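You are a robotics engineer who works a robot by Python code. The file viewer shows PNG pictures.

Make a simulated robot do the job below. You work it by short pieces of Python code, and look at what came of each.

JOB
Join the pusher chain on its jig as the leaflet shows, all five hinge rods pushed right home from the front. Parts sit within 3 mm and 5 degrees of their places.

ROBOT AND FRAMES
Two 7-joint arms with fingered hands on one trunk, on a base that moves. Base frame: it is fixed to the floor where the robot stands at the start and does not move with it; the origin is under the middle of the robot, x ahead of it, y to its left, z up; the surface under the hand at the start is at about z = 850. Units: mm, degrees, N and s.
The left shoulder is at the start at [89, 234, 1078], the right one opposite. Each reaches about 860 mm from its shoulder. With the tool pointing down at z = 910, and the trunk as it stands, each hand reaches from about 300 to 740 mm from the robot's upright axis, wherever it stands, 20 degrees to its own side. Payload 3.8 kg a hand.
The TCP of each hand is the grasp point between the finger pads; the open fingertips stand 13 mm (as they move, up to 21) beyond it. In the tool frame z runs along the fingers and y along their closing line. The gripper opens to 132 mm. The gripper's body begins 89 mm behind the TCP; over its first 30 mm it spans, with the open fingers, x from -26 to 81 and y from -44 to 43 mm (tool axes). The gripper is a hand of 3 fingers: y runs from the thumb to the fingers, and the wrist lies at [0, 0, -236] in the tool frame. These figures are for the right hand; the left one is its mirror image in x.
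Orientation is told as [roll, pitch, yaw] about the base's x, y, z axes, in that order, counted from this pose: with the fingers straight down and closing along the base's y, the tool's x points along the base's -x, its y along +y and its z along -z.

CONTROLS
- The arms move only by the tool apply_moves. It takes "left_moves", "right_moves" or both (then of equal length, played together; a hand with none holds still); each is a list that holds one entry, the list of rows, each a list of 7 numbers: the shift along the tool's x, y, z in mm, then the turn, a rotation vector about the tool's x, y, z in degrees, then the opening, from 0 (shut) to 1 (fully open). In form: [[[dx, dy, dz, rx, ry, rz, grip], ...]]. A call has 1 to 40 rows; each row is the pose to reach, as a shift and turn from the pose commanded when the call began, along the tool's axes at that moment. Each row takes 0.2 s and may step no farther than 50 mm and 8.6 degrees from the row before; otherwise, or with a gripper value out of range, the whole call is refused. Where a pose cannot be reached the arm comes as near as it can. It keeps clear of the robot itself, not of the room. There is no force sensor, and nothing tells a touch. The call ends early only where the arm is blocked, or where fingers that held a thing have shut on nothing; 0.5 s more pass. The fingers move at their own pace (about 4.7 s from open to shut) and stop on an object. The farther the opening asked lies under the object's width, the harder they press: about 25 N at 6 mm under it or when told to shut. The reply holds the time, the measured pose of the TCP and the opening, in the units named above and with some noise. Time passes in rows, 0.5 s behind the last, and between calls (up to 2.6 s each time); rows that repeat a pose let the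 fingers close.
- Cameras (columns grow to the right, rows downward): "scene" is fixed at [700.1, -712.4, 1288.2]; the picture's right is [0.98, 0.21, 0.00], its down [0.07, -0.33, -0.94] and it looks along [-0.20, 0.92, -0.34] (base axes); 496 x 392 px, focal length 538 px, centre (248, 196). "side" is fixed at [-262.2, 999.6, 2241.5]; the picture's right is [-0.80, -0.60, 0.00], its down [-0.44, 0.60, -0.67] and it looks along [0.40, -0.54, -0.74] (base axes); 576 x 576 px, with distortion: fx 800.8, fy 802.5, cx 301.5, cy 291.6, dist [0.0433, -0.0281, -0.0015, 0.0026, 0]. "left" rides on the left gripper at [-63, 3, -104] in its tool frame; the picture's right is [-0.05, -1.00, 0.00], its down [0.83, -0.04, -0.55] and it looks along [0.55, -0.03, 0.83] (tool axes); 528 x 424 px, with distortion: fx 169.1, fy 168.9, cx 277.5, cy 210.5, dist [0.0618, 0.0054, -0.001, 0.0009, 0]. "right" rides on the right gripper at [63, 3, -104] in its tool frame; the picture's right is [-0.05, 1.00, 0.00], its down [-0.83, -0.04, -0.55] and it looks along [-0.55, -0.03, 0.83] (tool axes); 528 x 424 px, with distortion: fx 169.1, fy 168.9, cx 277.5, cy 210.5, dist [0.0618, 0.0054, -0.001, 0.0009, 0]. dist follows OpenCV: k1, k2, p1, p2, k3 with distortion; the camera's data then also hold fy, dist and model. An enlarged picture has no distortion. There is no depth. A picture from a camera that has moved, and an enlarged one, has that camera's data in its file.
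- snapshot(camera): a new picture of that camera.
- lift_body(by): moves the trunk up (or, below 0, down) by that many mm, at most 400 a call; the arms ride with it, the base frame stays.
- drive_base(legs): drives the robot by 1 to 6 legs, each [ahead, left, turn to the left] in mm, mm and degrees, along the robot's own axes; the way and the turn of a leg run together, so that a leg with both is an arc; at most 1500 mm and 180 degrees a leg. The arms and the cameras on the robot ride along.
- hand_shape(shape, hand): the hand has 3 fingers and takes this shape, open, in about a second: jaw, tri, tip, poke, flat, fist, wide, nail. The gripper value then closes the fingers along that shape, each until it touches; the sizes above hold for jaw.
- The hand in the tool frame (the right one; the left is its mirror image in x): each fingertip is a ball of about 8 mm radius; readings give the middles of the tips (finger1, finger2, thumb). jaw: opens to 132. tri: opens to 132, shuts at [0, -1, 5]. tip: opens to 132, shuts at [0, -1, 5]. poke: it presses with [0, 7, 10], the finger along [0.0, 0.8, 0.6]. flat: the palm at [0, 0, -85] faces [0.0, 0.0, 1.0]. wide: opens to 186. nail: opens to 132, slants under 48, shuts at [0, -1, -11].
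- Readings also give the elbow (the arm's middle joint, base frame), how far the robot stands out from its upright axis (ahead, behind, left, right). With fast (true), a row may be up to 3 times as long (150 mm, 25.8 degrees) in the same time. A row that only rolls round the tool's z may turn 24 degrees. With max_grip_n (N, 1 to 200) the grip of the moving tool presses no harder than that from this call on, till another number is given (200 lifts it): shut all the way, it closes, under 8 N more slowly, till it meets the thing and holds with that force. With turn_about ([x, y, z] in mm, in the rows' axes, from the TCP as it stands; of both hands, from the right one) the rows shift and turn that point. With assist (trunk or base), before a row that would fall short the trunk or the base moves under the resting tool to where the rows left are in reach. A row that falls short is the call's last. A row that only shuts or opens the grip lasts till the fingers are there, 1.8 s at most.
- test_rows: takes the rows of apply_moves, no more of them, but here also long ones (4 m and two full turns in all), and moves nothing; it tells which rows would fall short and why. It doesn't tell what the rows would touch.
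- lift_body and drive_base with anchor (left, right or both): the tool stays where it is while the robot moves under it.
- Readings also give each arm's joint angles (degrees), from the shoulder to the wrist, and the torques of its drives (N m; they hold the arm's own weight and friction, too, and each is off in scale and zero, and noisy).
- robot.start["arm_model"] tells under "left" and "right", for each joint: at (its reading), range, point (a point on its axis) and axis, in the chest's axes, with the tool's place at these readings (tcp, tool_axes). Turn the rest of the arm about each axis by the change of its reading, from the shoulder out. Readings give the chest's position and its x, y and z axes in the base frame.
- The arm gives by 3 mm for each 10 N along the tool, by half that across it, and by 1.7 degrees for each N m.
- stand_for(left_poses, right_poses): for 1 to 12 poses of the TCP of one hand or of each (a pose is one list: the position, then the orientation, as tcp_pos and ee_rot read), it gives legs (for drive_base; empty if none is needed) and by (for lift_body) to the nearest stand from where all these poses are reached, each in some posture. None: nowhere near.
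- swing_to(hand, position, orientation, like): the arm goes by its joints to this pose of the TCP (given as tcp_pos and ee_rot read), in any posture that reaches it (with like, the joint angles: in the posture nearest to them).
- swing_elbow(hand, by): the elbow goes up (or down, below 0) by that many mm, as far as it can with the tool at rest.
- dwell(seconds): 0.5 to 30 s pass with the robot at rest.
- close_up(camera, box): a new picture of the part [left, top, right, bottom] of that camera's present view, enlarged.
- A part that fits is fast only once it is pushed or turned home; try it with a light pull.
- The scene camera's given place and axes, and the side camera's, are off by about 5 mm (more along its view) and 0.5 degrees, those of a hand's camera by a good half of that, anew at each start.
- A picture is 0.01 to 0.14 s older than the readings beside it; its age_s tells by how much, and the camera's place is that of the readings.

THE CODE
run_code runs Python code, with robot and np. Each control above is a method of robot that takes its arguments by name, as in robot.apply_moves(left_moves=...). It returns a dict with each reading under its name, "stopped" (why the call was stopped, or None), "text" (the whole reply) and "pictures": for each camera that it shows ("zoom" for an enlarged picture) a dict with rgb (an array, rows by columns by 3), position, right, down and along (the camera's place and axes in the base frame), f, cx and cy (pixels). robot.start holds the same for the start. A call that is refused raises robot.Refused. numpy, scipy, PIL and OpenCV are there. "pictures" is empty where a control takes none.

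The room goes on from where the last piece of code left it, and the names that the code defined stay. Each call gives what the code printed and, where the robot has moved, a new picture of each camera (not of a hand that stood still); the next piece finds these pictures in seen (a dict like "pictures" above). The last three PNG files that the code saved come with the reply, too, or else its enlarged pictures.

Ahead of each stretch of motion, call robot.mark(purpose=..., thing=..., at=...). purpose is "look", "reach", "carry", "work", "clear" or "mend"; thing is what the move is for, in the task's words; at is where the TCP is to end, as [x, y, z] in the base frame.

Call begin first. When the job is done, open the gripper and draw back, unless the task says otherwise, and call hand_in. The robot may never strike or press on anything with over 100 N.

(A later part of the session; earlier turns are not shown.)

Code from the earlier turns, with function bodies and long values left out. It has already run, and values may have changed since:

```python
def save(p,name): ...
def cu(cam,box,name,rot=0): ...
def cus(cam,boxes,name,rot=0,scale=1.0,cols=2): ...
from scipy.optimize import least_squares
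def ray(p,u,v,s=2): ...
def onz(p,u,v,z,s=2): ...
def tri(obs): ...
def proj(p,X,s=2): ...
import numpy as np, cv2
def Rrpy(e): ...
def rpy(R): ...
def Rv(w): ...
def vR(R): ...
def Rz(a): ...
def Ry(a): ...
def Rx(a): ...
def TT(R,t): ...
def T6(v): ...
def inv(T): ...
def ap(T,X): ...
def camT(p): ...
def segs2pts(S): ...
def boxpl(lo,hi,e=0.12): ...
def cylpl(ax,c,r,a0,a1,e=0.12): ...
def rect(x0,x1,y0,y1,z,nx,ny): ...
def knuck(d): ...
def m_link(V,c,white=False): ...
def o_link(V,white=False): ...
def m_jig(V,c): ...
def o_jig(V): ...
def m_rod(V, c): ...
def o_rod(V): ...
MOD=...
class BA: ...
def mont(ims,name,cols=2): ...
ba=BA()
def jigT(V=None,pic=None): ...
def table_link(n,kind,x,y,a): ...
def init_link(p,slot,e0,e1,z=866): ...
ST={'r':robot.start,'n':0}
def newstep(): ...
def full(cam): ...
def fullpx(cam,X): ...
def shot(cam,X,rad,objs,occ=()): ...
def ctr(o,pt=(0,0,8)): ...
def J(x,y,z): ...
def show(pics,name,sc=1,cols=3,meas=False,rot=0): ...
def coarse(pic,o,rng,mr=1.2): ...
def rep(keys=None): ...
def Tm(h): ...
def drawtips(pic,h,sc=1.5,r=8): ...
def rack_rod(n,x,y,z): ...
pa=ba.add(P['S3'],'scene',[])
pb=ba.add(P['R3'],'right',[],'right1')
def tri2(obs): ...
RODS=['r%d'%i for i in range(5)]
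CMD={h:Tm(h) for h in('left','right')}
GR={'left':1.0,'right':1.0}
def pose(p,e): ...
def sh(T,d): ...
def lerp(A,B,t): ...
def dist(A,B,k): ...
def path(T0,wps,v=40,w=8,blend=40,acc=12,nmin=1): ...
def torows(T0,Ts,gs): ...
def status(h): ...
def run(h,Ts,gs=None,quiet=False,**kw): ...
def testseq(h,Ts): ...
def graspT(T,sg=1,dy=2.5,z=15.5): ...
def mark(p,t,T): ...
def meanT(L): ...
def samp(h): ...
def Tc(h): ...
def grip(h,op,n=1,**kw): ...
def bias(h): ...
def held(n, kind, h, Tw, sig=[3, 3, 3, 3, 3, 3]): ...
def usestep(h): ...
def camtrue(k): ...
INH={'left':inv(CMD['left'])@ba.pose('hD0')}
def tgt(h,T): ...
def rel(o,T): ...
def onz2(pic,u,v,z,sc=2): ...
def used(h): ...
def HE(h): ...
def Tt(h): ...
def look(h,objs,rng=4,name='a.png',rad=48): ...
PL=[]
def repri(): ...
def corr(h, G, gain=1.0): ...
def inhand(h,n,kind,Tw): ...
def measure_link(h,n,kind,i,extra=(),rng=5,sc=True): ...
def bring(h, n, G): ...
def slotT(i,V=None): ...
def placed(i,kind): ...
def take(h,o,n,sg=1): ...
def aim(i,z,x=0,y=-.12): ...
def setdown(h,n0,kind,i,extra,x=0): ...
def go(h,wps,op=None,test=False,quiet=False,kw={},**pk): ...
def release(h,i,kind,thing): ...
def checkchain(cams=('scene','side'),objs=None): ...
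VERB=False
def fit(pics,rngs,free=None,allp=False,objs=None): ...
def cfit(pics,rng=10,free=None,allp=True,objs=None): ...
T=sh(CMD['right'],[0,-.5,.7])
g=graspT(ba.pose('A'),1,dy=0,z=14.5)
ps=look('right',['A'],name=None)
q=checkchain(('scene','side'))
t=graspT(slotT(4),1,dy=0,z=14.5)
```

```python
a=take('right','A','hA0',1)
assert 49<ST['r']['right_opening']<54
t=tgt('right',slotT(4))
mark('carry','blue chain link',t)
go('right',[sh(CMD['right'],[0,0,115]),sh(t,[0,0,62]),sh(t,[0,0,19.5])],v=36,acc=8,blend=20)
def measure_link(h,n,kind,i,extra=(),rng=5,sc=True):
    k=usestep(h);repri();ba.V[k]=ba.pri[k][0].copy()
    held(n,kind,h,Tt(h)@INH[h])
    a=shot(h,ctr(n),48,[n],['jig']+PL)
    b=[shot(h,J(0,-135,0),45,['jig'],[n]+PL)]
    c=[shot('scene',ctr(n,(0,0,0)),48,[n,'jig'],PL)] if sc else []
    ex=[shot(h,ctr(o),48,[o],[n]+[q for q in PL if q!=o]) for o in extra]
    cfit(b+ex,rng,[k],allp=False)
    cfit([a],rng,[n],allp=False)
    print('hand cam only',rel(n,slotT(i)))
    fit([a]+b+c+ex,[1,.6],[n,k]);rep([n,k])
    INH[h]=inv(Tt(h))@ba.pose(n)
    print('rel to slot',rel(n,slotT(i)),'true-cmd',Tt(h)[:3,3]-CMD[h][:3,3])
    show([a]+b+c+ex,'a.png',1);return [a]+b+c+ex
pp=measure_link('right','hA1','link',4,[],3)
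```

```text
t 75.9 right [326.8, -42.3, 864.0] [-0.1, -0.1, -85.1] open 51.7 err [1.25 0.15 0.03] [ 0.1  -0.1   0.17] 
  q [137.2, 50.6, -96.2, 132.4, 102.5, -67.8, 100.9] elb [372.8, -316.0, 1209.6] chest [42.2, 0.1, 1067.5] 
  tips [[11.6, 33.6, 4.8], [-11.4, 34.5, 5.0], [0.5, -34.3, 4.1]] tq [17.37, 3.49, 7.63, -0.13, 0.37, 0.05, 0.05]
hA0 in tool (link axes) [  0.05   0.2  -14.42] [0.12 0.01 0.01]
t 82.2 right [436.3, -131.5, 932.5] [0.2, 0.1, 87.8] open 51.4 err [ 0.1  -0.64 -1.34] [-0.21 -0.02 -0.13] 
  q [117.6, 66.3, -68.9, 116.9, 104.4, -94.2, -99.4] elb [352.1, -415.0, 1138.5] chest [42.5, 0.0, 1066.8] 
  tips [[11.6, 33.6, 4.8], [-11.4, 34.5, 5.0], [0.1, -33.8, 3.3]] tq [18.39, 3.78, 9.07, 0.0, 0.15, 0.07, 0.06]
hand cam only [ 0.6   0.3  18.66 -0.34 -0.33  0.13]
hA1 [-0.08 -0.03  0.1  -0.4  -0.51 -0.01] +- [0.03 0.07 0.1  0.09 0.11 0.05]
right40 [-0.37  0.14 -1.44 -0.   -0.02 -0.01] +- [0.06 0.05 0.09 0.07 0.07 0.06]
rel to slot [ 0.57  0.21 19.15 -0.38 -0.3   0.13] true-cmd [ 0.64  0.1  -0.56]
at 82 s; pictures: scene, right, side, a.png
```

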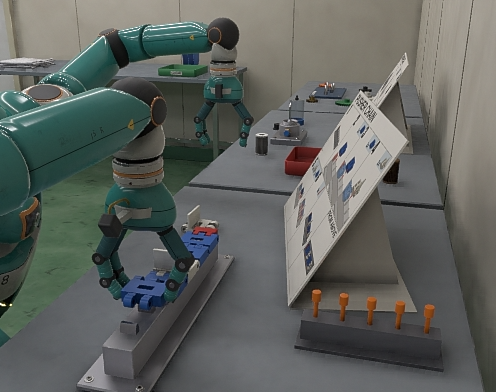

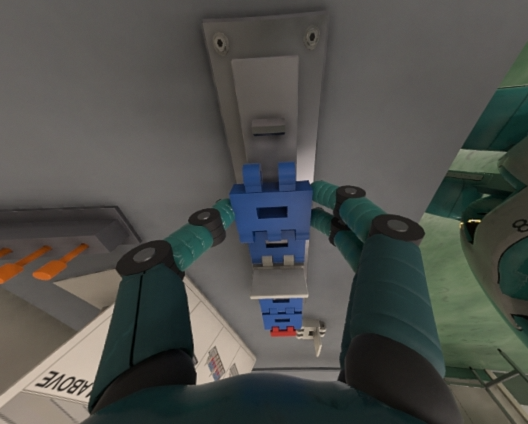

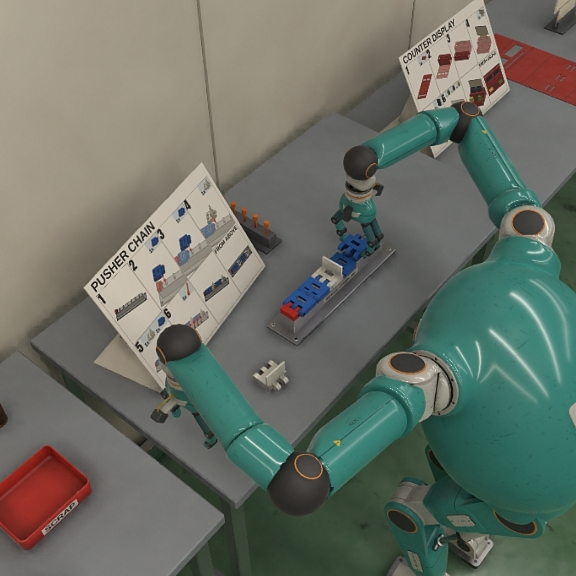

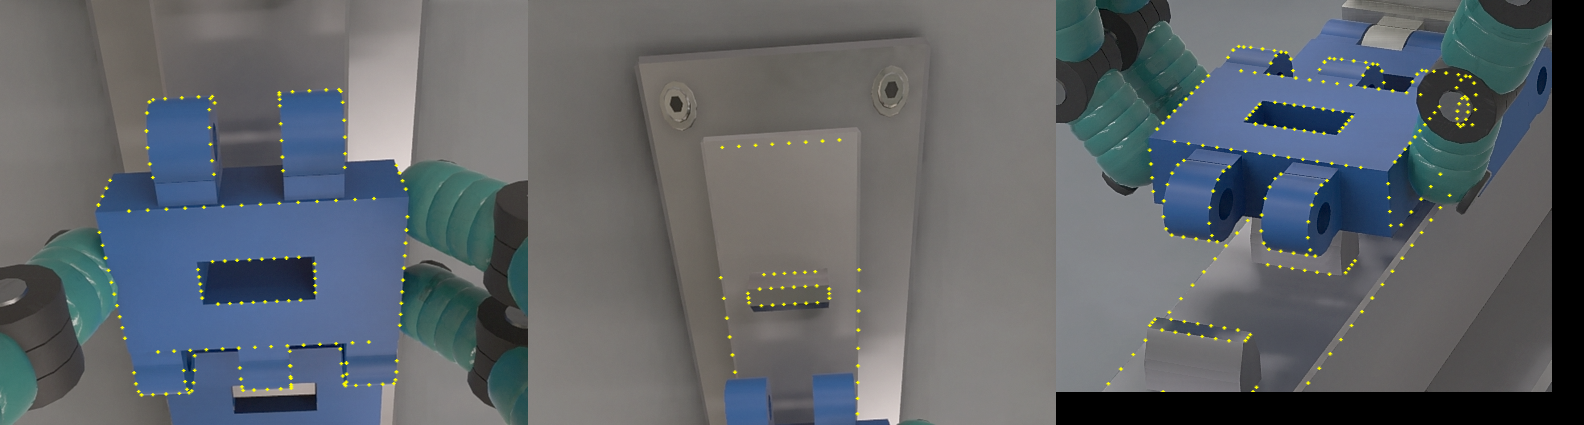

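```python
def setdown(h,n0,kind,i,extra,x=0,y=0):
    base=n0[:-1];j=int(n0[-1]);n=n0
    for z in (16.5,15.2):
        e=rel(n,aim(i,0,x,y))
        if abs(e[0])<.33 and abs(e[1])<1 and e[2]<18.5 and abs(e[5])<.6: break
        go(h,[bring(h,n,aim(i,min(z,e[2]),x,y))],v=3,acc=3,quiet=True);j+=1;n=base+str(j)
        measure_link(h,n,kind,i,extra,3)
    e=rel(n,aim(i,0,x,y))
    if abs(e[0])>.42 or abs(e[1])>1: print('NOT ALIGNED',n);return n
    T=sh(CMD[h],jigT()[:3,:3]@[-.6*e[0],-.7*e[1],0])
    go(h,[sh(T,[0,0,-2]),sh(T,[0,0,-e[2]-.3])],v=4,acc=3,blend=1);j+=1;n=base+str(j)
    measure_link(h,n,kind,i,extra,3);return n
n=setdown('right','hA1','link',4,[],-.08,0.05)
```

```text
hand cam only [-0.38 -0.04 16.82  0.23 -0.27 -0.4 ]
hA2 [ 0.   -0.02  0.06 -0.03  0.05 -0.01] +- [0.03 0.08 0.1  0.09 0.11 0.05]
right41 [ 0.1   0.73  0.29 -0.02 -0.01 -0.04] +- [0.06 0.06 0.09 0.07 0.07 0.06]
rel to slot [-0.48 -0.24 17.51  0.07 -0.18 -0.41] true-cmd [ 0.09 -0.32  0.25]
hand cam only [-0.84  1.08 14.81 -0.01  0.11  0.31]
hA3 [ 0.03  0.04 -0.01  0.06 -0.12 -0.03] +- [0.03 0.08 0.1  0.09 0.11 0.05]
right42 [-0.35  0.81 -0.68  0.04  0.01  0.07] +- [0.06 0.06 0.09 0.07 0.07 0.05]
rel to slot [-0.86  0.96 15.17 -0.16  0.05  0.23] true-cmd [-0.61  0.57  0.2 ]
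NOT ALIGNED hA3
at 84 s; pictures: scene, right, side, a.png
```

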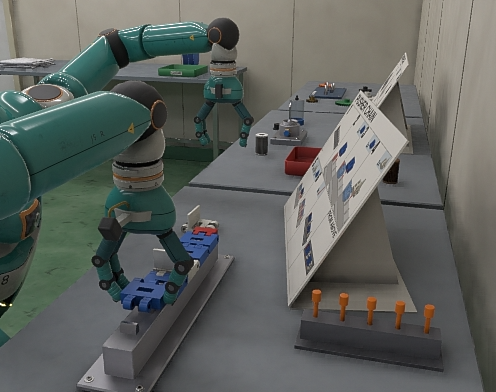

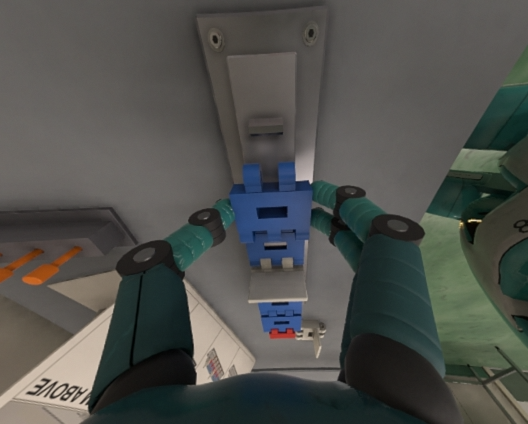

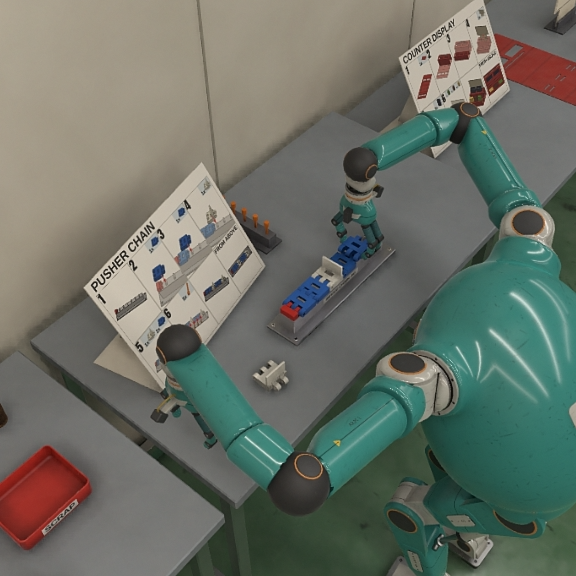

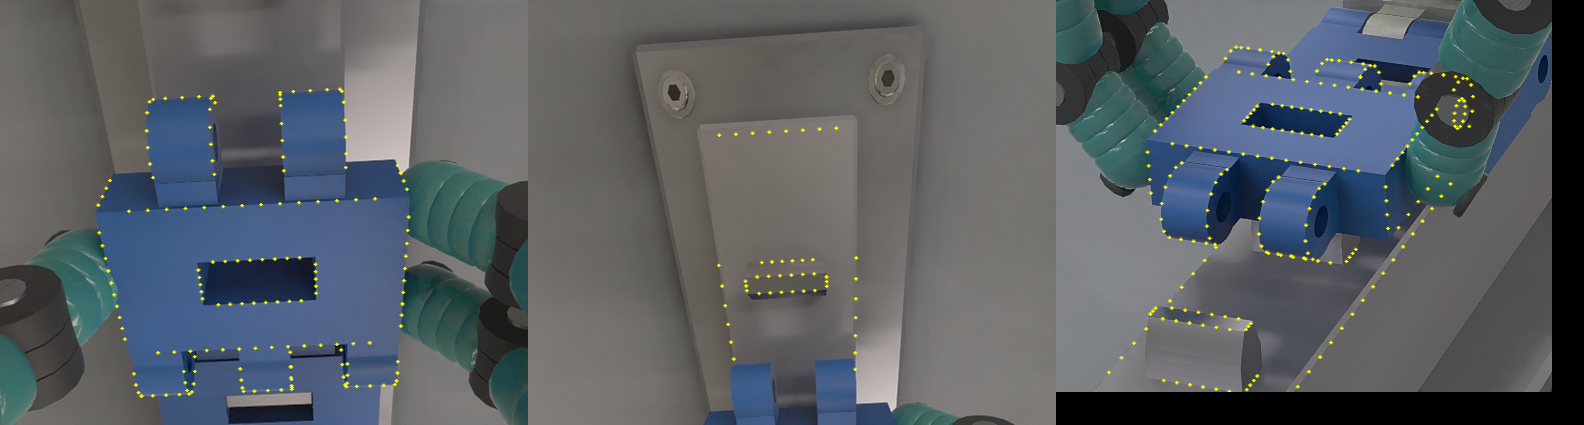

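```python
def setdown(h,n0,kind,i,extra,x=0,y=0,zs=(16.5,15.2,14.4)):
    base=n0[:-1];j=int(n0[-1]);n=n0
    for z in zs:
        e=rel(n,aim(i,0,x,y))
        if abs(e[0])<.33 and abs(e[1])<1 and e[2]<18.5 and abs(e[5])<.6: break
        if abs(e[3:]).max()>.6: T=bring(h,n,aim(i,min(z,e[2]),x,y))
        else: T=sh(CMD[h],jigT()[:3,:3]@[-e[0],-e[1],min(z-e[2],0)])
        go(h,[T],v=3,acc=3,quiet=True);j+=1;n=base+str(j)
        measure_link(h,n,kind,i,extra,3)
    e=rel(n,aim(i,0,x,y))
    if abs(e[0])>.42 or abs(e[1])>1: print('NOT ALIGNED',n);return n
    T=sh(CMD[h],jigT()[:3,:3]@[-.6*e[0],-.7*e[1],0])
    go(h,[sh(T,[0,0,-2]),sh(T,[0,0,-e[2]-.5])],v=4,acc=3,blend=1);j+=1;n=base+str(j)
    measure_link(h,n,kind,i,extra,3);return n
n=setdown('right','hA3','link',4,[],-.08,0.05,(14.5,14))
```

```text
hand cam only [-0.3   0.71 14.15 -0.05  0.1   0.28]
hA4 [-0.03  0.02 -0.04  0.    0.08  0.05] +- [0.03 0.07 0.1  0.09 0.11 0.05]
right43 [-1.9  -0.46 -0.21  0.    0.01 -0.05] +- [0.07 0.05 0.09 0.07 0.07 0.05]
rel to slot [-0.3   0.66 14.33 -0.17  0.19  0.31] true-cmd [-0.79  1.09  0.04]
t 85.4 right [437.4, -130.9, 913.5] [0.5, -0.1, 88.0] open 51.3 err [0.47 1.27 0.12] [-0.03  0.09 -0.05] 
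  q [115.2, 66.2, -69.5, 117.6, 102.6, -92.6, -99.7] elb [349.9, -415.8, 1131.0] chest [42.2, 0.3, 1066.8] 
  tips [[11.6, 33.6, 4.8], [-11.4, 34.5, 5.0], [0.1, -33.8, 3.3]] tq [16.6, 5.11, 7.56, -0.64, -0.3, -0.33, 0.05]
hand cam only [ 0.31 -0.04 -0.29  0.4   0.06  0.29]
hA5 [-0.15  0.22  0.28  0.37  0.03 -0.07] +- [0.03 0.08 0.1  0.09 0.12 0.05]
right44 [-0.76 -0.61 -0.21  0.03  0.05  0.05] +- [0.07 0.06 0.09 0.07 0.07 0.06]
rel to slot [ 0.24 -0.22  0.12  0.26  0.12  0.23] true-cmd [-0.21  0.46  0.36]
at 85 s; pictures: scene, right, side, a.png
```

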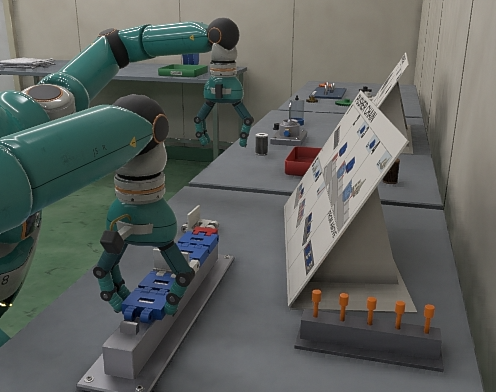

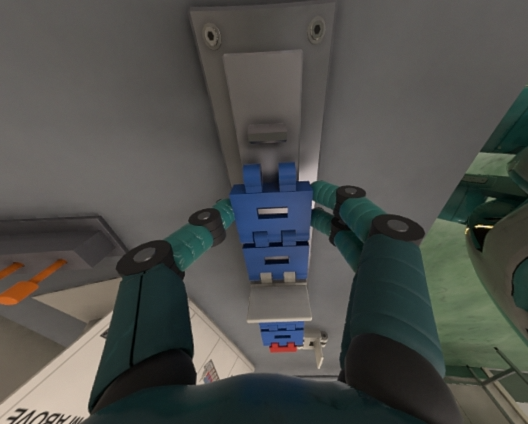

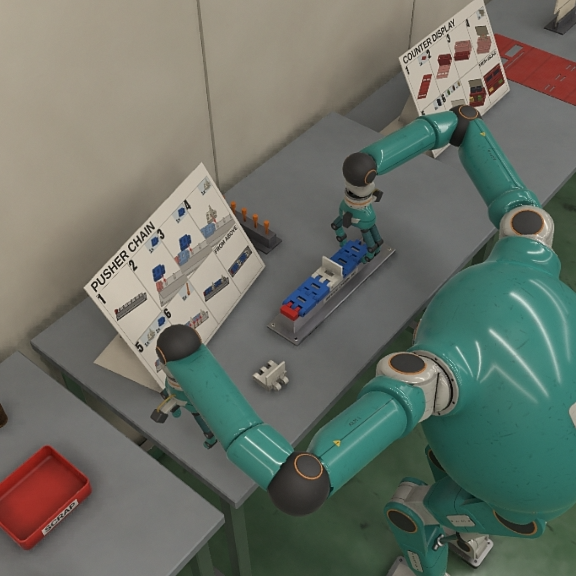

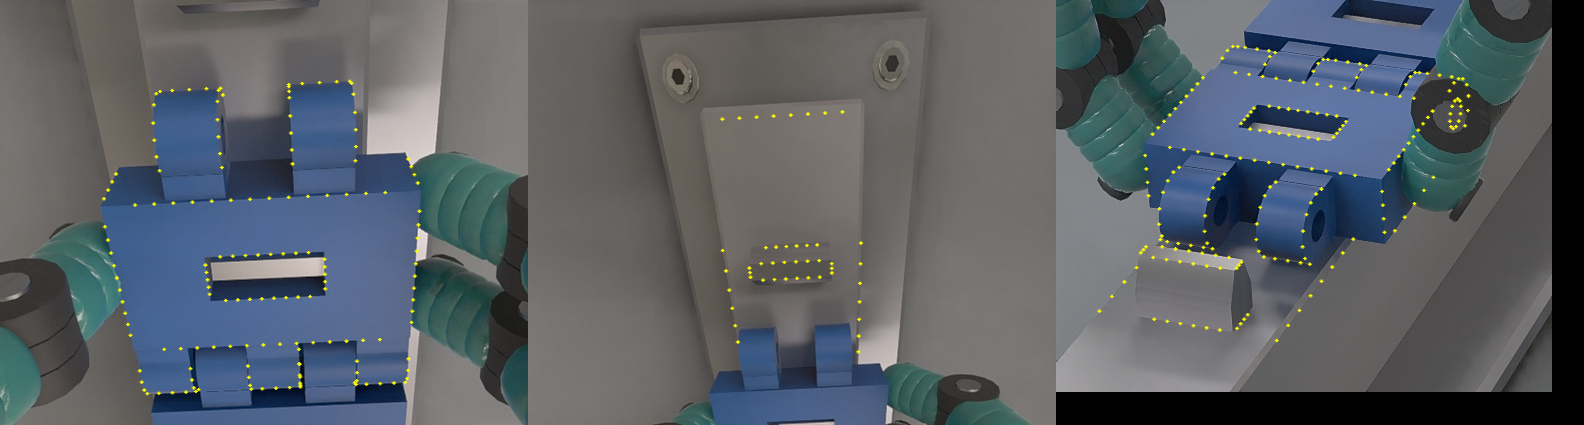

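```python
repri();ba.solve(it=2)
g=graspT(ba.pose('W1'),1,dy=0,z=14.5)
wps=[sh(CMD['right'],[0,0,68]),sh(g,[0,0,112]),sh(g,[0,0,-.3])]
Ts=path(CMD['right'],wps,acc=8,blend=25)
txt=robot.test_rows(right_moves=[torows(CMD['right'],Ts,[.55]*len(Ts))])['text'];print(txt)
assert txt.startswith('every row')
mark('clear','blue chain link',sh(CMD['right'],[0,0,68]))
run('right',[CMD['right']],[72/132],quiet=True);placed(4,'link')
mark('reach','white pusher link',g)
run('right',Ts)
ps=look('right',['W1'],name=None)
print('off',(inv(g)@Tt('right'))[:3,3])
q=checkchain(('scene','side'));show(ps+q[2:],'a.png')
```

```text
every row is in reach
right fingertips at the last pose, as now bent (base frame): [[385.0, 277.0, 859.0], [409.0, 274.0, 859.0], [390.0, 208.0, 860.0]]
t 91.1 right [394.2, 242.7, 864.2] [0.0, -0.1, -5.4] open 71.5 err [ 1.14  1.41 -0.04] [-0.   -0.1  -0.13] 
  q [135.9, 0.1, -86.8, 60.6, 108.3, -81.4, 2.5] elb [350.8, -49.6, 1135.9] chest [43.4, 0.7, 1066.7] 
  tips [[10.7, 43.6, 4.8], [-12.3, 43.8, 5.0], [-0.9, -45.3, 4.0]] tq [18.43, 8.45, 6.82, -0.84, 0.13, 0.12, 0.08]
right46 [-0.62 -1.   -0.11 -0.01  0.07  0.06] +- [0.07 0.03 0.12 0.1  0.1  0.05]
true-cmd [0.92 1.17 0.01] [-0.12 -0.03  0.11]
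off [-0.8   1.25  0.29]
P3 [-0.14  0.11  0.2   0.04  0.02  0.02] +- [0.04 0.05 0.03 0.08 0.09 0.07]
P4 [ 0.32 -0.36  0.22  0.14  0.06  0.14] +- [0.03 0.04 0.03 0.07 0.08 0.06]
at 91 s; pictures: scene, right, side, a.png
```

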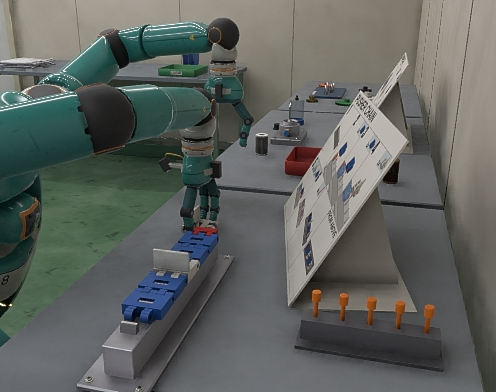

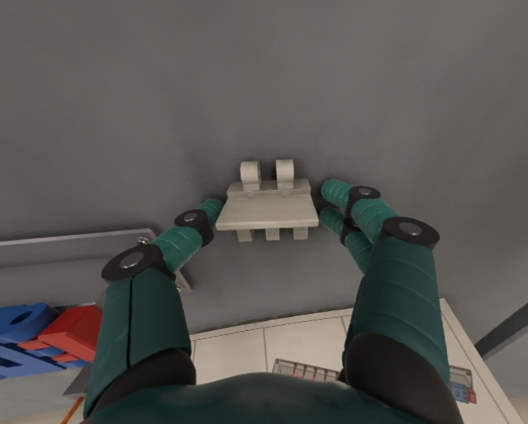

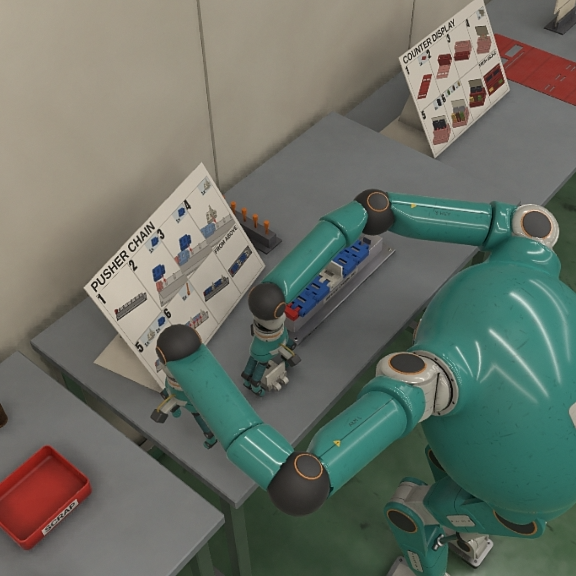

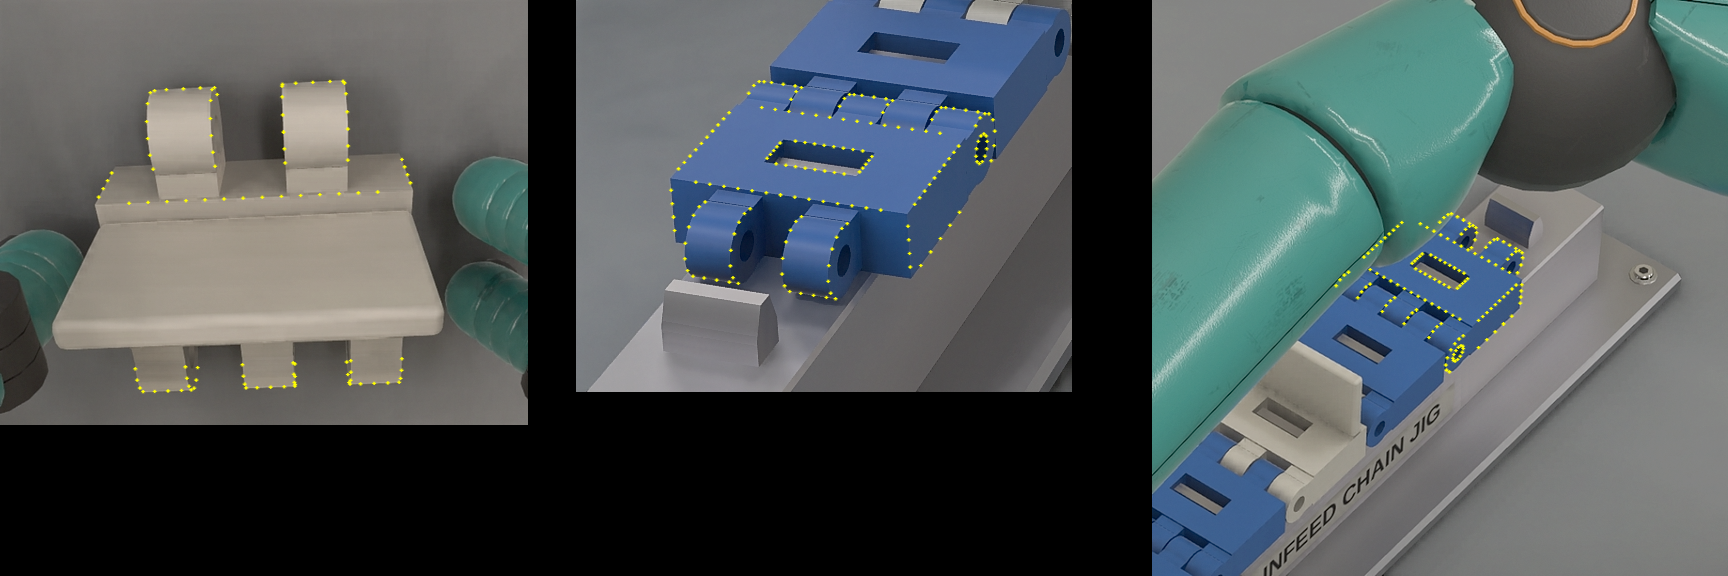

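```python
def m_jend(V,c):
    pit,tx,ty,tt,th,bw,y0,y1,tx2=V['jd']
    return segs2pts([((s*bw,y0,-.4),(s*bw,-128,-.4),12) for s in(-1,1)])
MOD['jend']=(m_jend,lambda V:[],'jd');ba.obj['jend']=dict(kind='jend',pose=jigT,deps=lambda pic:['jig'])
def measure_link(h,n,kind,i,extra=(),rng=5,sc=True):
    k=usestep(h);repri();ba.V[k]=ba.pri[k][0].copy()
    held(n,kind,h,Tt(h)@INH[h])
    a=shot(h,ctr(n),48,[n],['jig']+PL)
    b=[shot(h,J(0,-140,0),45,['jig','jend'],[n]+PL)]
    c=[shot('scene',ctr(n,(0,0,0)),48,[n,'jig'],PL),shot('side',ctr(n,(0,0,0)),48,[n],PL+['jig'])]
    fit([a],[1.2,.6],[n])
    cfit(c,3,[k],allp=False,objs=[n])
    print('fixed cams',rel(n,slotT(i)))
    fit([a]+b+c,[1,.6],[n,k]);rep([n,k])
    INH[h]=inv(Tt(h))@ba.pose(n)
    print('rel to slot',rel(n,slotT(i)),'true-cmd',Tt(h)[:3,3]-CMD[h][:3,3])
    show([a]+b+c,'a.png',1,2);return [a]+b+c
a=take('right','W1','hV0',1)
assert 49<ST['r']['right_opening']<54
t=tgt('right',slotT(5))
mark('carry','white pusher link',t)
go('right',[sh(CMD['right'],[0,0,118]),sh(t,[0,0,68]),sh(t,[0,0,19.5])],v=36,acc=8,blend=25)
pp=measure_link('right','hV1','wlink',5,[],3)
```

```text
t 92.2 right [392.2, 240.0, 864.7] [0.1, 0.0, -5.4] open 51.6 err [ 0.06 -0.12  0.17] [-0.1   0.   -0.13] 
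  q [135.9, 0.6, -86.8, 61.7, 108.3, -81.2, 3.0] elb [351.6, -53.2, 1136.7] chest [43.4, 0.7, 1066.7] 
  tips [[12.1, 34.3, 5.5], [-12.5, 34.9, 5.6], [0.0, -35.3, 4.3]] tq [20.1, 7.95, 7.41, -0.8, 0.18, -0.1, 0.06]
hV0 in tool (link axes) [ -0.01   0.66 -14.21] [ 0.08 -0.08  0.39]
t 96.8 right [434.6, -181.7, 933.9] [0.0, 0.2, 87.2] open 51.2 err [ 0.36 -0.18  0.3 ] [0.08 0.12 0.09] 
  q [114.4, 75.0, -67.0, 120.0, 105.0, -94.5, -104.8] elb [319.3, -453.5, 1138.3] chest [42.8, -1.3, 1067.8] 
  tips [[12.1, 34.3, 5.5], [-12.4, 33.9, 5.6], [-0.7, -34.4, 4.3]] tq [16.7, 4.02, 8.84, -0.59, 0.11, 0.06, 0.1]
fixed cams [-0.26 -0.62 19.64  0.12 -0.36 -0.16]
hV1 [-0.15  0.08  0.22  0.3  -0.29 -0.03] +- [0.04 0.08 0.12 0.12 0.13 0.05]
right48 [ 0.24 -1.05  0.25  0.03 -0.02  0.02] +- [0.09 0.04 0.13 0.07 0.08 0.06]
rel to slot [-0.28 -0.59 19.64  0.18 -0.32 -0.17] true-cmd [-0.13 -0.61 -0.05]
at 97 s; pictures: scene, right, side, a.png
```

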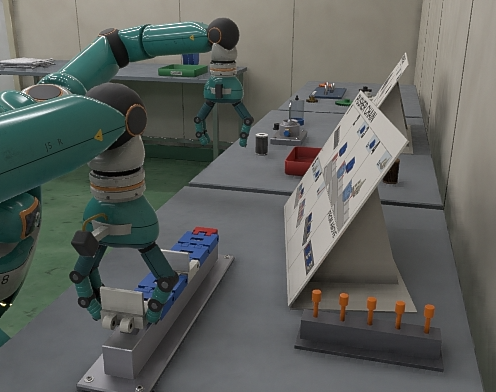

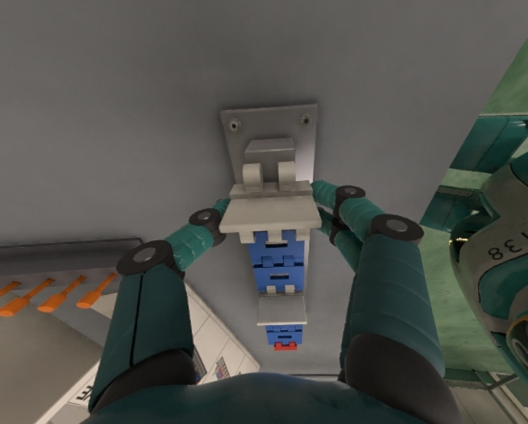

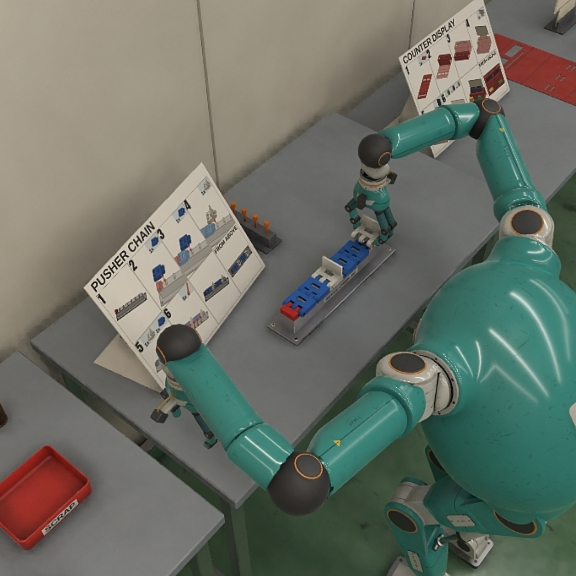

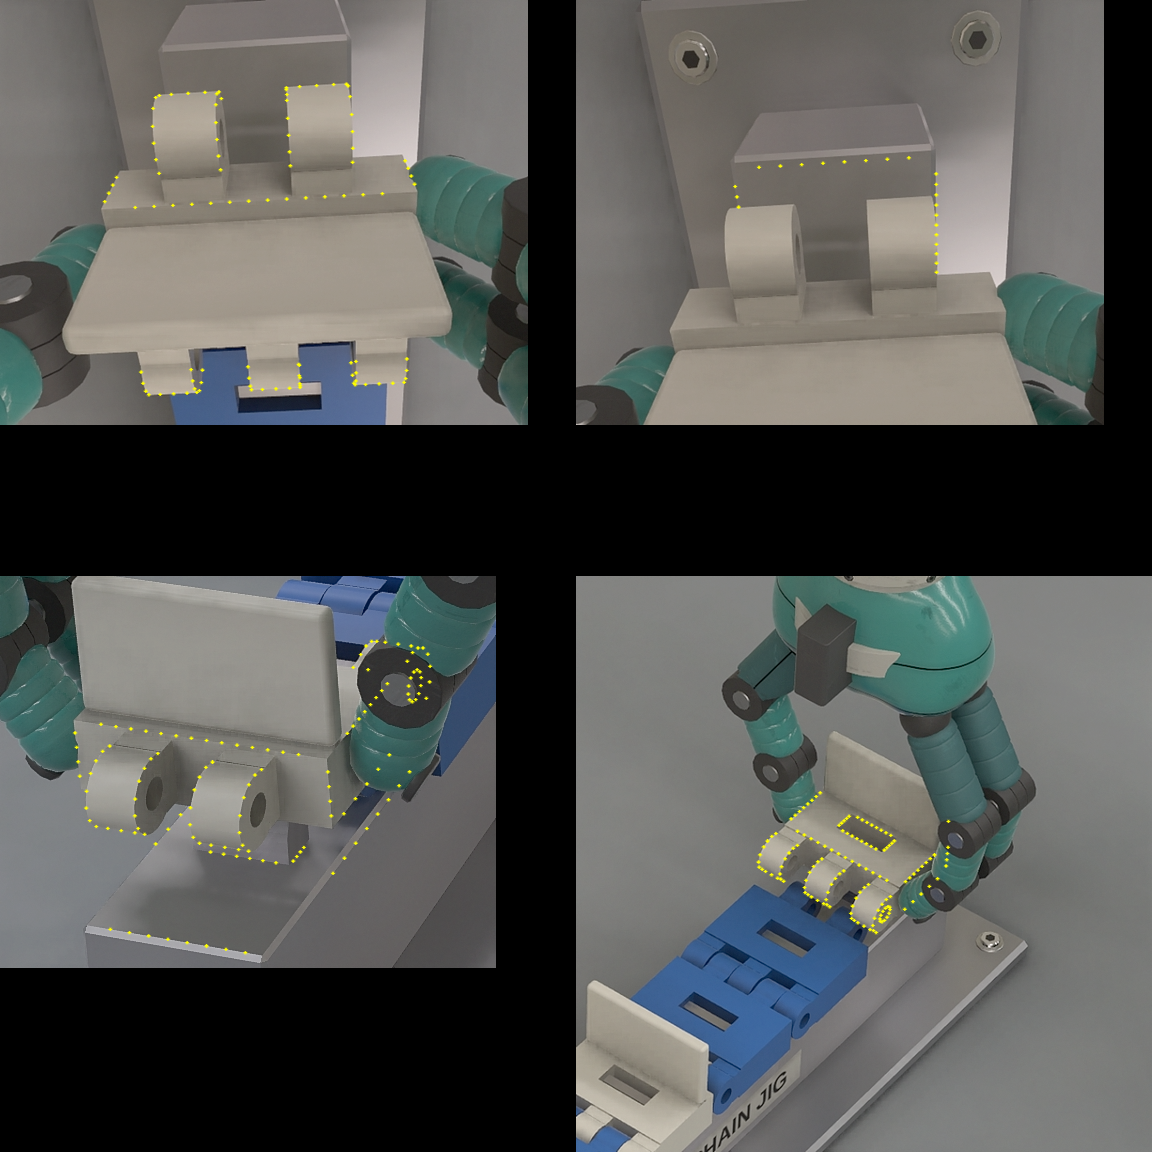

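```python
n=setdown('right','hV1','wlink',5,[],.15,-.2)
```

```text
fixed cams [ 0.79 -0.24 16.46  0.16 -0.39 -0.2 ]
hV2 [-0.02  0.   -0.03  0.03  0.08  0.01] +- [0.04 0.08 0.12 0.12 0.13 0.05]
right49 [ 0.41 -0.08  0.1  -0.06 -0.02  0.02] +- [0.09 0.04 0.12 0.07 0.08 0.06]
rel to slot [ 0.76 -0.21 16.46  0.2  -0.31 -0.2 ] true-cmd [ 0.5  -0.6  -0.05]
fixed cams [-0.11 -0.27 15.25  0.18 -0.37 -0.17]
hV3 [-0.02 -0.06  0.11 -0.02  0.03  0.01] +- [0.04 0.08 0.12 0.12 0.13 0.05]
right50 [-0.09  0.37  0.63 -0.02 -0.02  0.04] +- [0.09 0.04 0.12 0.07 0.08 0.06]
rel to slot [-0.13 -0.26 15.25  0.18 -0.28 -0.16] true-cmd [ 0.21 -0.52 -0.13]
t 99.6 right [435.4, -180.6, 913.3] [-0.1, 0.2, 87.1] open 51.2 err [ 1.16  0.47 -0.15] [0.18 0.12 0.19] 
  q [112.2, 74.6, -67.8, 120.9, 102.6, -92.7, -104.4] elb [318.8, -453.4, 1133.5] chest [42.7, -1.3, 1067.8] 
  tips [[12.1, 34.3, 5.5], [-12.4, 33.9, 5.6], [-0.7, -34.4, 4.3]] tq [15.99, 3.37, 8.6, -0.56, 0.2, 0.1, 0.03]
fixed cams [-0.1   0.26  0.51  0.21 -0.44 -0.23]
hV4 [ 0.06 -0.01 -0.05 -0.   -0.06 -0.02] +- [0.04 0.08 0.12 0.12 0.13 0.05]
right51 [-0.55  0.51  0.32  0.02 -0.01 -0.01] +- [0.09 0.04 0.12 0.07 0.08 0.06]
rel to slot [-0.12  0.25  0.5   0.16 -0.36 -0.22] true-cmd [0.07 0.   0.85]
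at 100 s; pictures: scene, right, side, a.png
```

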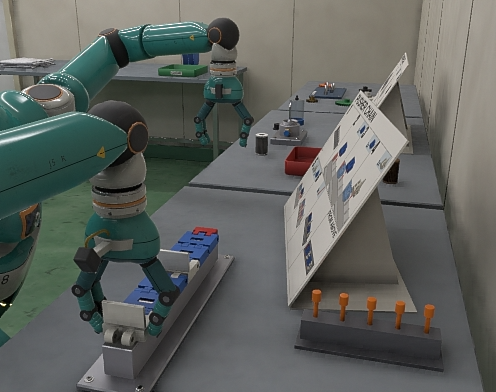

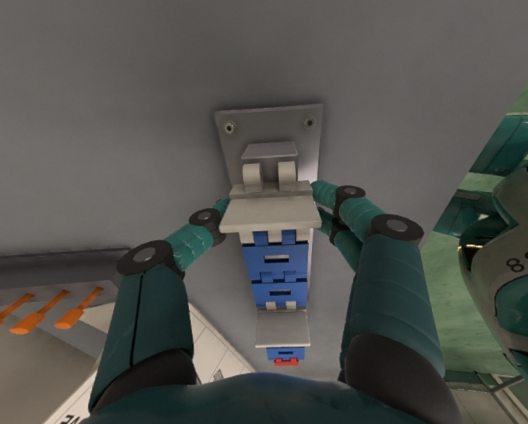

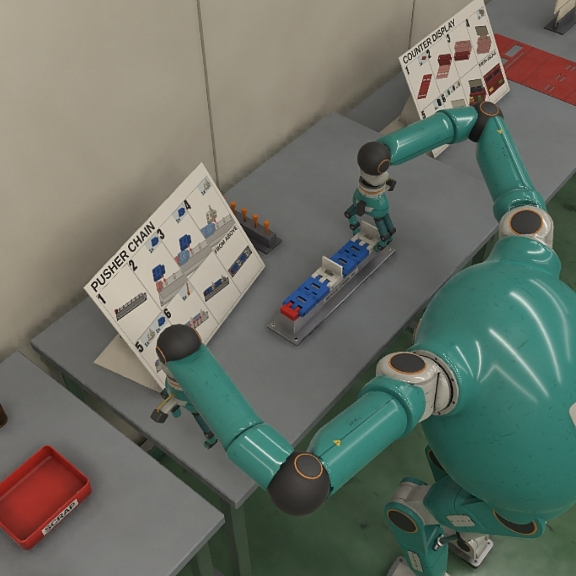

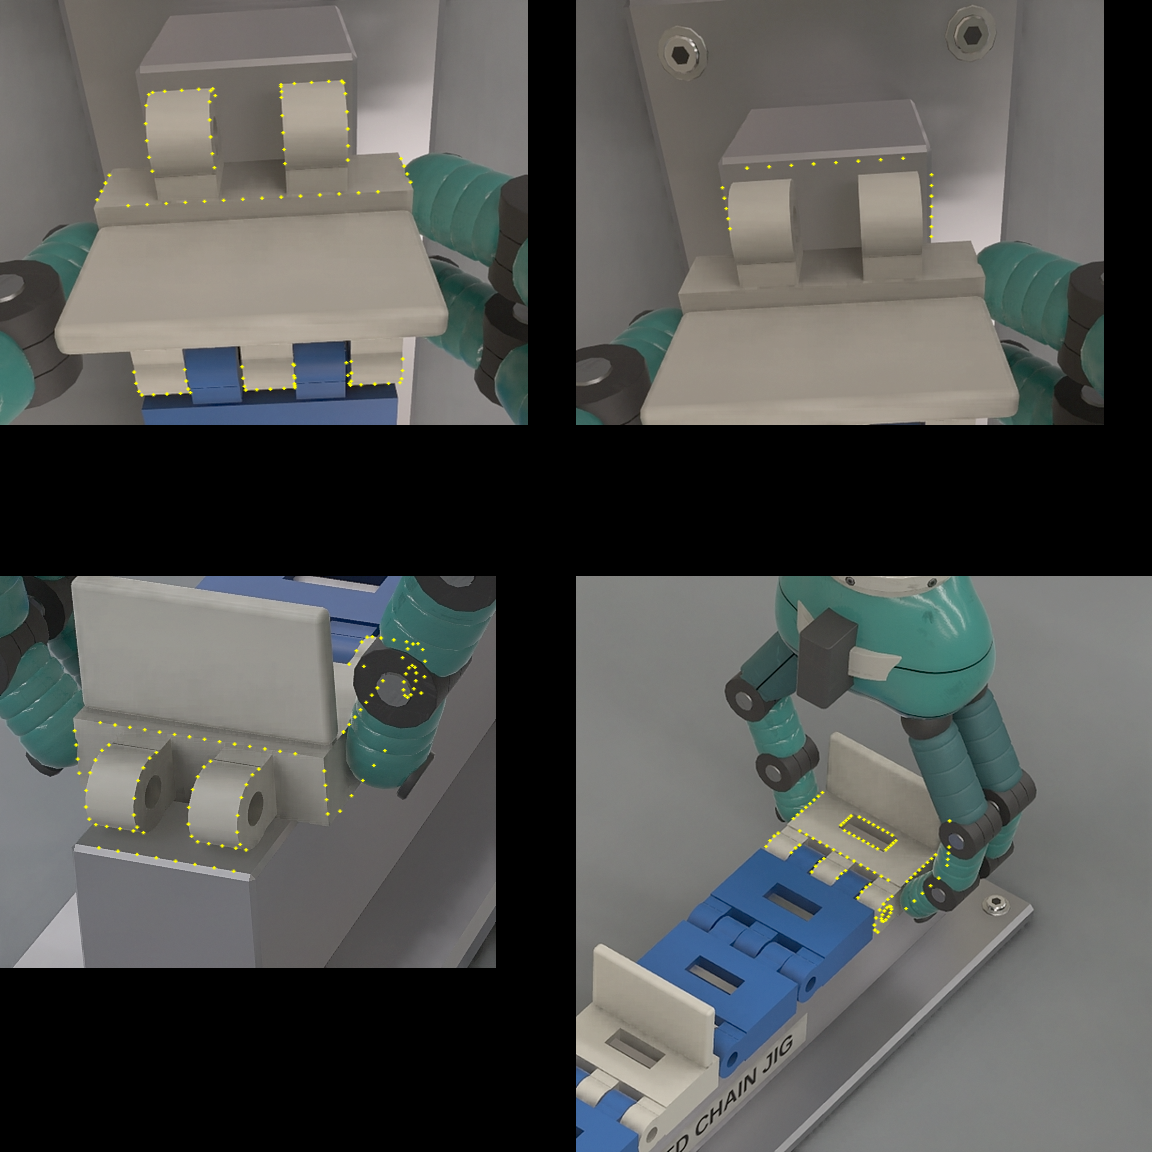

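```python
mark('clear','white pusher link',sh(CMD['right'],[0,0,75]))
T=sh(CMD['right'],[0,-.6,-.5]);run('right',[T,T,T],[0,0,72/132],quiet=True);placed(5,'wlink')
AM=robot.start['arm_model']
def chestT():
    r=ST['r'];A=np.array(r['chest axes']).T;U,_,V=np.linalg.svd(A);return TT(U@V,r['chest position'])
def fk(h,q,C=None):
    m=AM[h];T=chestT() if C is None else C;pts=[]
    for a,p,q0,qq in zip(m['axis'],m['point'],m['at'],q):
        pts.append(ap(T,p));a=np.array(a)/np.linalg.norm(a);R=Rv(a*(qq-q0));T=T@TT(R,np.array(p)-R@p)
    A=np.array(m['tool_axes']).T;U,_,V=np.linalg.svd(A)
    return T@TT(U@V,m['tcp']),np.array(pts)
T,pts=fk('right',ST['r']['right_joint angles']);print(T[:3,3],rpy(T[:3,:3]),ST['r']['right_tcp_pos'],pts)
def ik(h,G,q0,ez=None,C=None):
    m=AM[h];lo,hi=np.array(m['range']).T
    def f(q):
        T,p=fk(h,q,C);return np.r_[T[:3,3]-G[:3,3],4*vR(T[:3,:3].T@G[:3,:3]),.003*(q-q0),0 if ez is None else .02*(p[3,2]-ez)]
    s=least_squares(f,np.clip(q0,lo+.1,hi-.1),bounds=(lo,hi));return s.x,np.linalg.norm(s.fun[:6]),fk(h,s.x,C)[1]
def sideR(al,tilt=0):
    z=Rz(al)@[np.cos(np.radians(tilt)),0,-np.sin(np.radians(tilt))];x=Rz(al)@[np.sin(np.radians(tilt)),0,np.cos(np.radians(tilt))]
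    return np.c_[x,np.cross(z,x),z]
rep(RODS+['rd'])
print('leaflet corner',onz2(pb,757,37,851), 'easel',onz2(pa,790,312,851))
for n,als in(('r0',(60,70,80)),('r2',(50,60,70)),('r4',(35,45,50,55))):
    for al in als:
        R=sideR(al);G=TT(R,ba.V[n][:3]+[0,0,7]-R[:,2]*5)
        for ez in(1050,1120):
            q,e,p=ik('right',G,np.array([90,70,-67,80,100,-40,100.]),ez);print(n,al,q.round(0),round(e,1),'elb',p[3].round(0),'wr',p[5].round(0))
```

```text
[ 434.53 -182.01  913.61] [ 0.07  0.22 87.23] [435.3, -180.3, 912.4] [[  60.46 -175.2  1058.6 ]
 [  89.55 -235.95 1073.69]
 [ 152.11 -308.01 1089.52]
 [ 319.69 -456.44 1130.77]
 [ 375.26 -374.31 1141.14]
 [ 434.94 -181.13 1149.93]
 [ 434.81 -181.33 1094.92]]
r0 [655.09 -72.4  910.44  -0.11  -0.07] +- None
r1 [691.08 -73.82 910.42   0.11   0.26] +- None
r2 [727.03 -75.27 910.42   0.17   0.29] +- None
r3 [763.01 -76.69 910.41   0.09   0.31] +- None
r4 [798.93 -78.06 910.4    0.11  -0.06] +- None
rd [ 2.95 56.    5.93 13.66] +- None
leaflet corner [612.66  -6.44 851.  ] easel [799.38  27.86 851.  ]
r0 60 [ 68.  60. -44.  91. 164. -19.  -6.] 0.1 elb [ 292. -456.  939.] wr [ 534. -281.  917.]
r0 60 [ 68.  60. -44.  91. 164. -19.  -6.] 0.1 elb [ 292. -456.  939.] wr [ 534. -281.  918.]
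r0 70 [ 73.  57. -46.  80. 164. -36.  -6.] 0.1 elb [ 311. -440.  946.] wr [ 573. -299.  917.]
r0 70 [ 73.  57. -46.  80. 164. -36.  -6.] 0.1 elb [ 311. -440.  946.] wr [ 573. -299.  918.]
r0 80 [ 79.  53. -49.  66. 164. -54.  -6.] 0.0 elb [ 335. -414.  954.] wr [ 613. -310.  917.]
r0 80 [ 79.  53. -49.  66. 164. -54.  -6.] 0.1 elb [ 335. -414.  954.] wr [ 613. -310.  917.]
r2 50 [101.  62. -94.  82.  77.  28. 104.] 0.0 elb [ 356. -419. 1049.] wr [ 572. -260.  917.]
r2 50 [ 121.   55. -129.   81.   97.   46.  103.] 0.0 elb [ 380. -371. 1118.] wr [ 572. -260.  917.]
r2 60 [ 78.  52. -48.  70. 164. -30.  -7.] 0.1 elb [ 336. -408.  946.] wr [ 606. -284.  917.]
r2 60 [ 78.  52. -48.  70. 164. -30.  -7.] 0.1 elb [ 336. -408.  946.] wr [ 606. -284.  917.]
r2 70 [ 84.  47. -50.  53. 164. -50.  -8.] 0.0 elb [ 358. -379.  958.] wr [ 644. -302.  917.]
r2 70 [ 84.  47. -50.  53. 164. -50.  -7.] 0.1 elb [ 358. -379.  958.] wr [ 645. -302.  917.]
r4 35 [ 79.  45. -46.  72. -19.  -2. 172.] 0.1 elb [ 348. -374.  930.] wr [ 601. -216.  918.]
r4 35 [ 79.  45. -46.  72. -19.  -2. 172.] 0.2 elb [ 348. -374.  930.] wr [ 601. -216.  918.]
r4 45 [ 106.   51. -101.   63.   77.   31.  114.] 0.0 elb [ 386. -364. 1049.] wr [ 628. -249.  917.]
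r4 45 [ 124.   39. -147.   62.  111.   53.  116.] 0.0 elb [ 406. -292. 1113.] wr [ 628. -249.  917.]
r4 50 [ 84.  44. -48.  55. 164. -26.  -9.] 0.1 elb [ 363. -361.  950.] wr [ 644. -263.  917.]
r4 50 [ 84.  44. -48.  55. 164. -26.  -9.] 0.1 elb [ 363. -361.  950.] wr [ 644. -263.  917.]
r4 55 [ 87.  42. -49.  46. 164. -36.  -9.] 0.0 elb [ 373. -346.  958.] wr [ 661. -276.  917.]
r4 55 [ 87.  42. -49.  46. 164. -36.  -9.] 0.1 elb [ 373. -346.  958.] wr [ 661. -276.  917.]
at 101 s; pictures: scene, right, side
```

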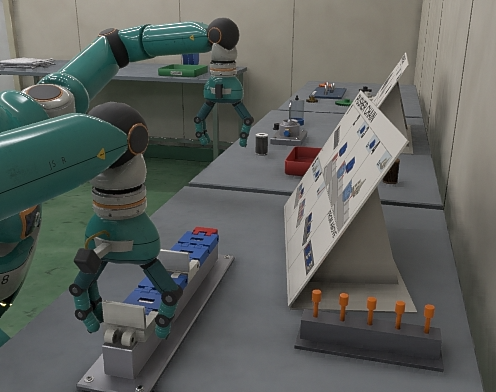

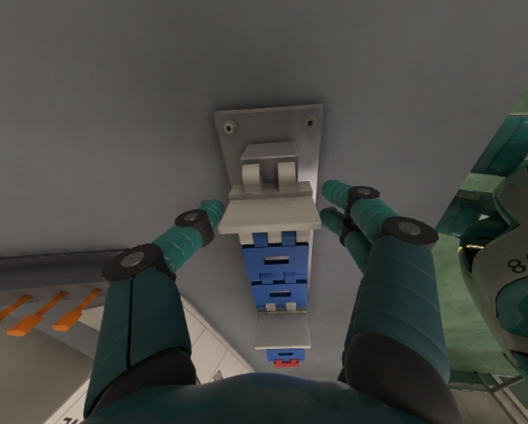

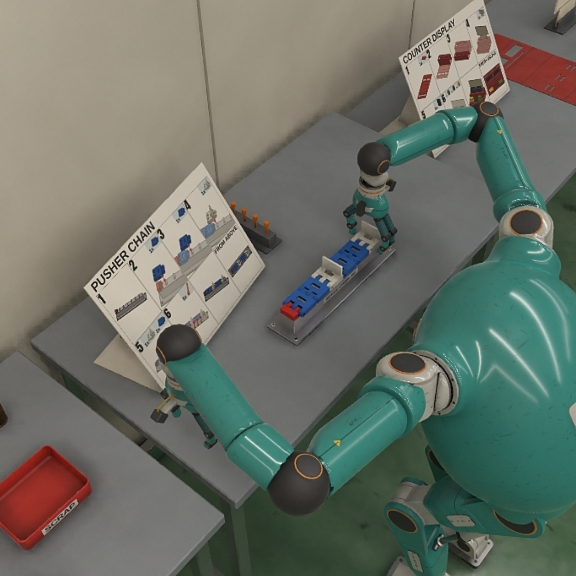

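```python
go('right',[sh(CMD['right'],[0,0,75])],acc=10,quiet=True)
robot.mark(purpose='reach',thing='hinge rod',at=[653,-77,917])
r=robot.hand_shape(shape='tri',hand='right');ST['r']=r;newstep();GR['right']=1.0
print(r['text'])
q=checkchain(('scene','side'),PL);show(q[6:],'a.png')
```

```text
time: 103.5
left_tcp_pos: [383.8, 479.0, 980.1]
left_ee_rot: [-0.1, 0.1, 87.8]
left_opening: 73.2
left_shape: jaw
left_fingertips: [[-11.8, 44.7, 4.9], [11.9, 45.2, 5.2], [-0.5, -46.1, 4.3]]
left_joint angles: [106.0, 119.5, -68.0, 108.9, -69.1, 95.9, 15.3]
left_joint torques: [4.34, 5.58, 4.4, -1.52, 0.0, 0.0, -0.04]
left_elbow: [93.4, 542.6, 1173.9]
right_tcp_pos: [435.5, -181.0, 988.5]
right_ee_rot: [0.0, 0.2, 87.1]
right_opening: 131.4
right_shape: tri
right_fingertips: [[12.2, 72.9, 5.8], [-12.3, 73.4, 5.4], [-0.5, -73.1, 5.8]]
right_joint angles: [120.5, 74.9, -64.9, 115.9, 110.8, -100.2, -105.8]
right_joint torques: [16.11, 3.07, 8.49, -1.09, 0.25, 0.0, 0.07]
right_elbow: [316.4, -449.3, 1160.9]
trunk travel left (down, up): [-369.0, 113.0]
robot x, y, heading: [-2.1, -0.5, -0.1]
stands out: [520.0, 280.0, 613.0, 512.0]
chest position: [42.8, -1.3, 1067.6]
chest axes: [[0.8876, 0.0, -0.4605], [0.0, 1.0, 0.0], [0.4605, 0.0, 0.8876]]
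P0 [-0.25 -0.35  0.18 -0.03 -0.03 -0.15] +- [0.03 0.04 0.03 0.09 0.09 0.07]
P1 [-0.28 -0.21  0.17  0.08  0.01  0.08] +- [0.05 0.05 0.04 0.11 0.11 0.08]
P2 [-0.06 -0.22  0.12  0.03 -0.07 -0.11] +- [0.06 0.08 0.04 0.15 0.14 0.09]
P3 [-0.13  0.13  0.2   0.07  0.03  0.04] +- [0.04 0.05 0.03 0.1  0.12 0.08]
P4 [ 0.31 -0.38  0.21  0.1   0.06  0.15] +- [0.04 0.04 0.03 0.09 0.09 0.08]
P5 [-0.07  0.2   0.2   0.07  0.03 -0.19] +- [0.05 0.07 0.03 0.11 0.12 0.06]
at 104 s; pictures: scene, right, side, a.png
```

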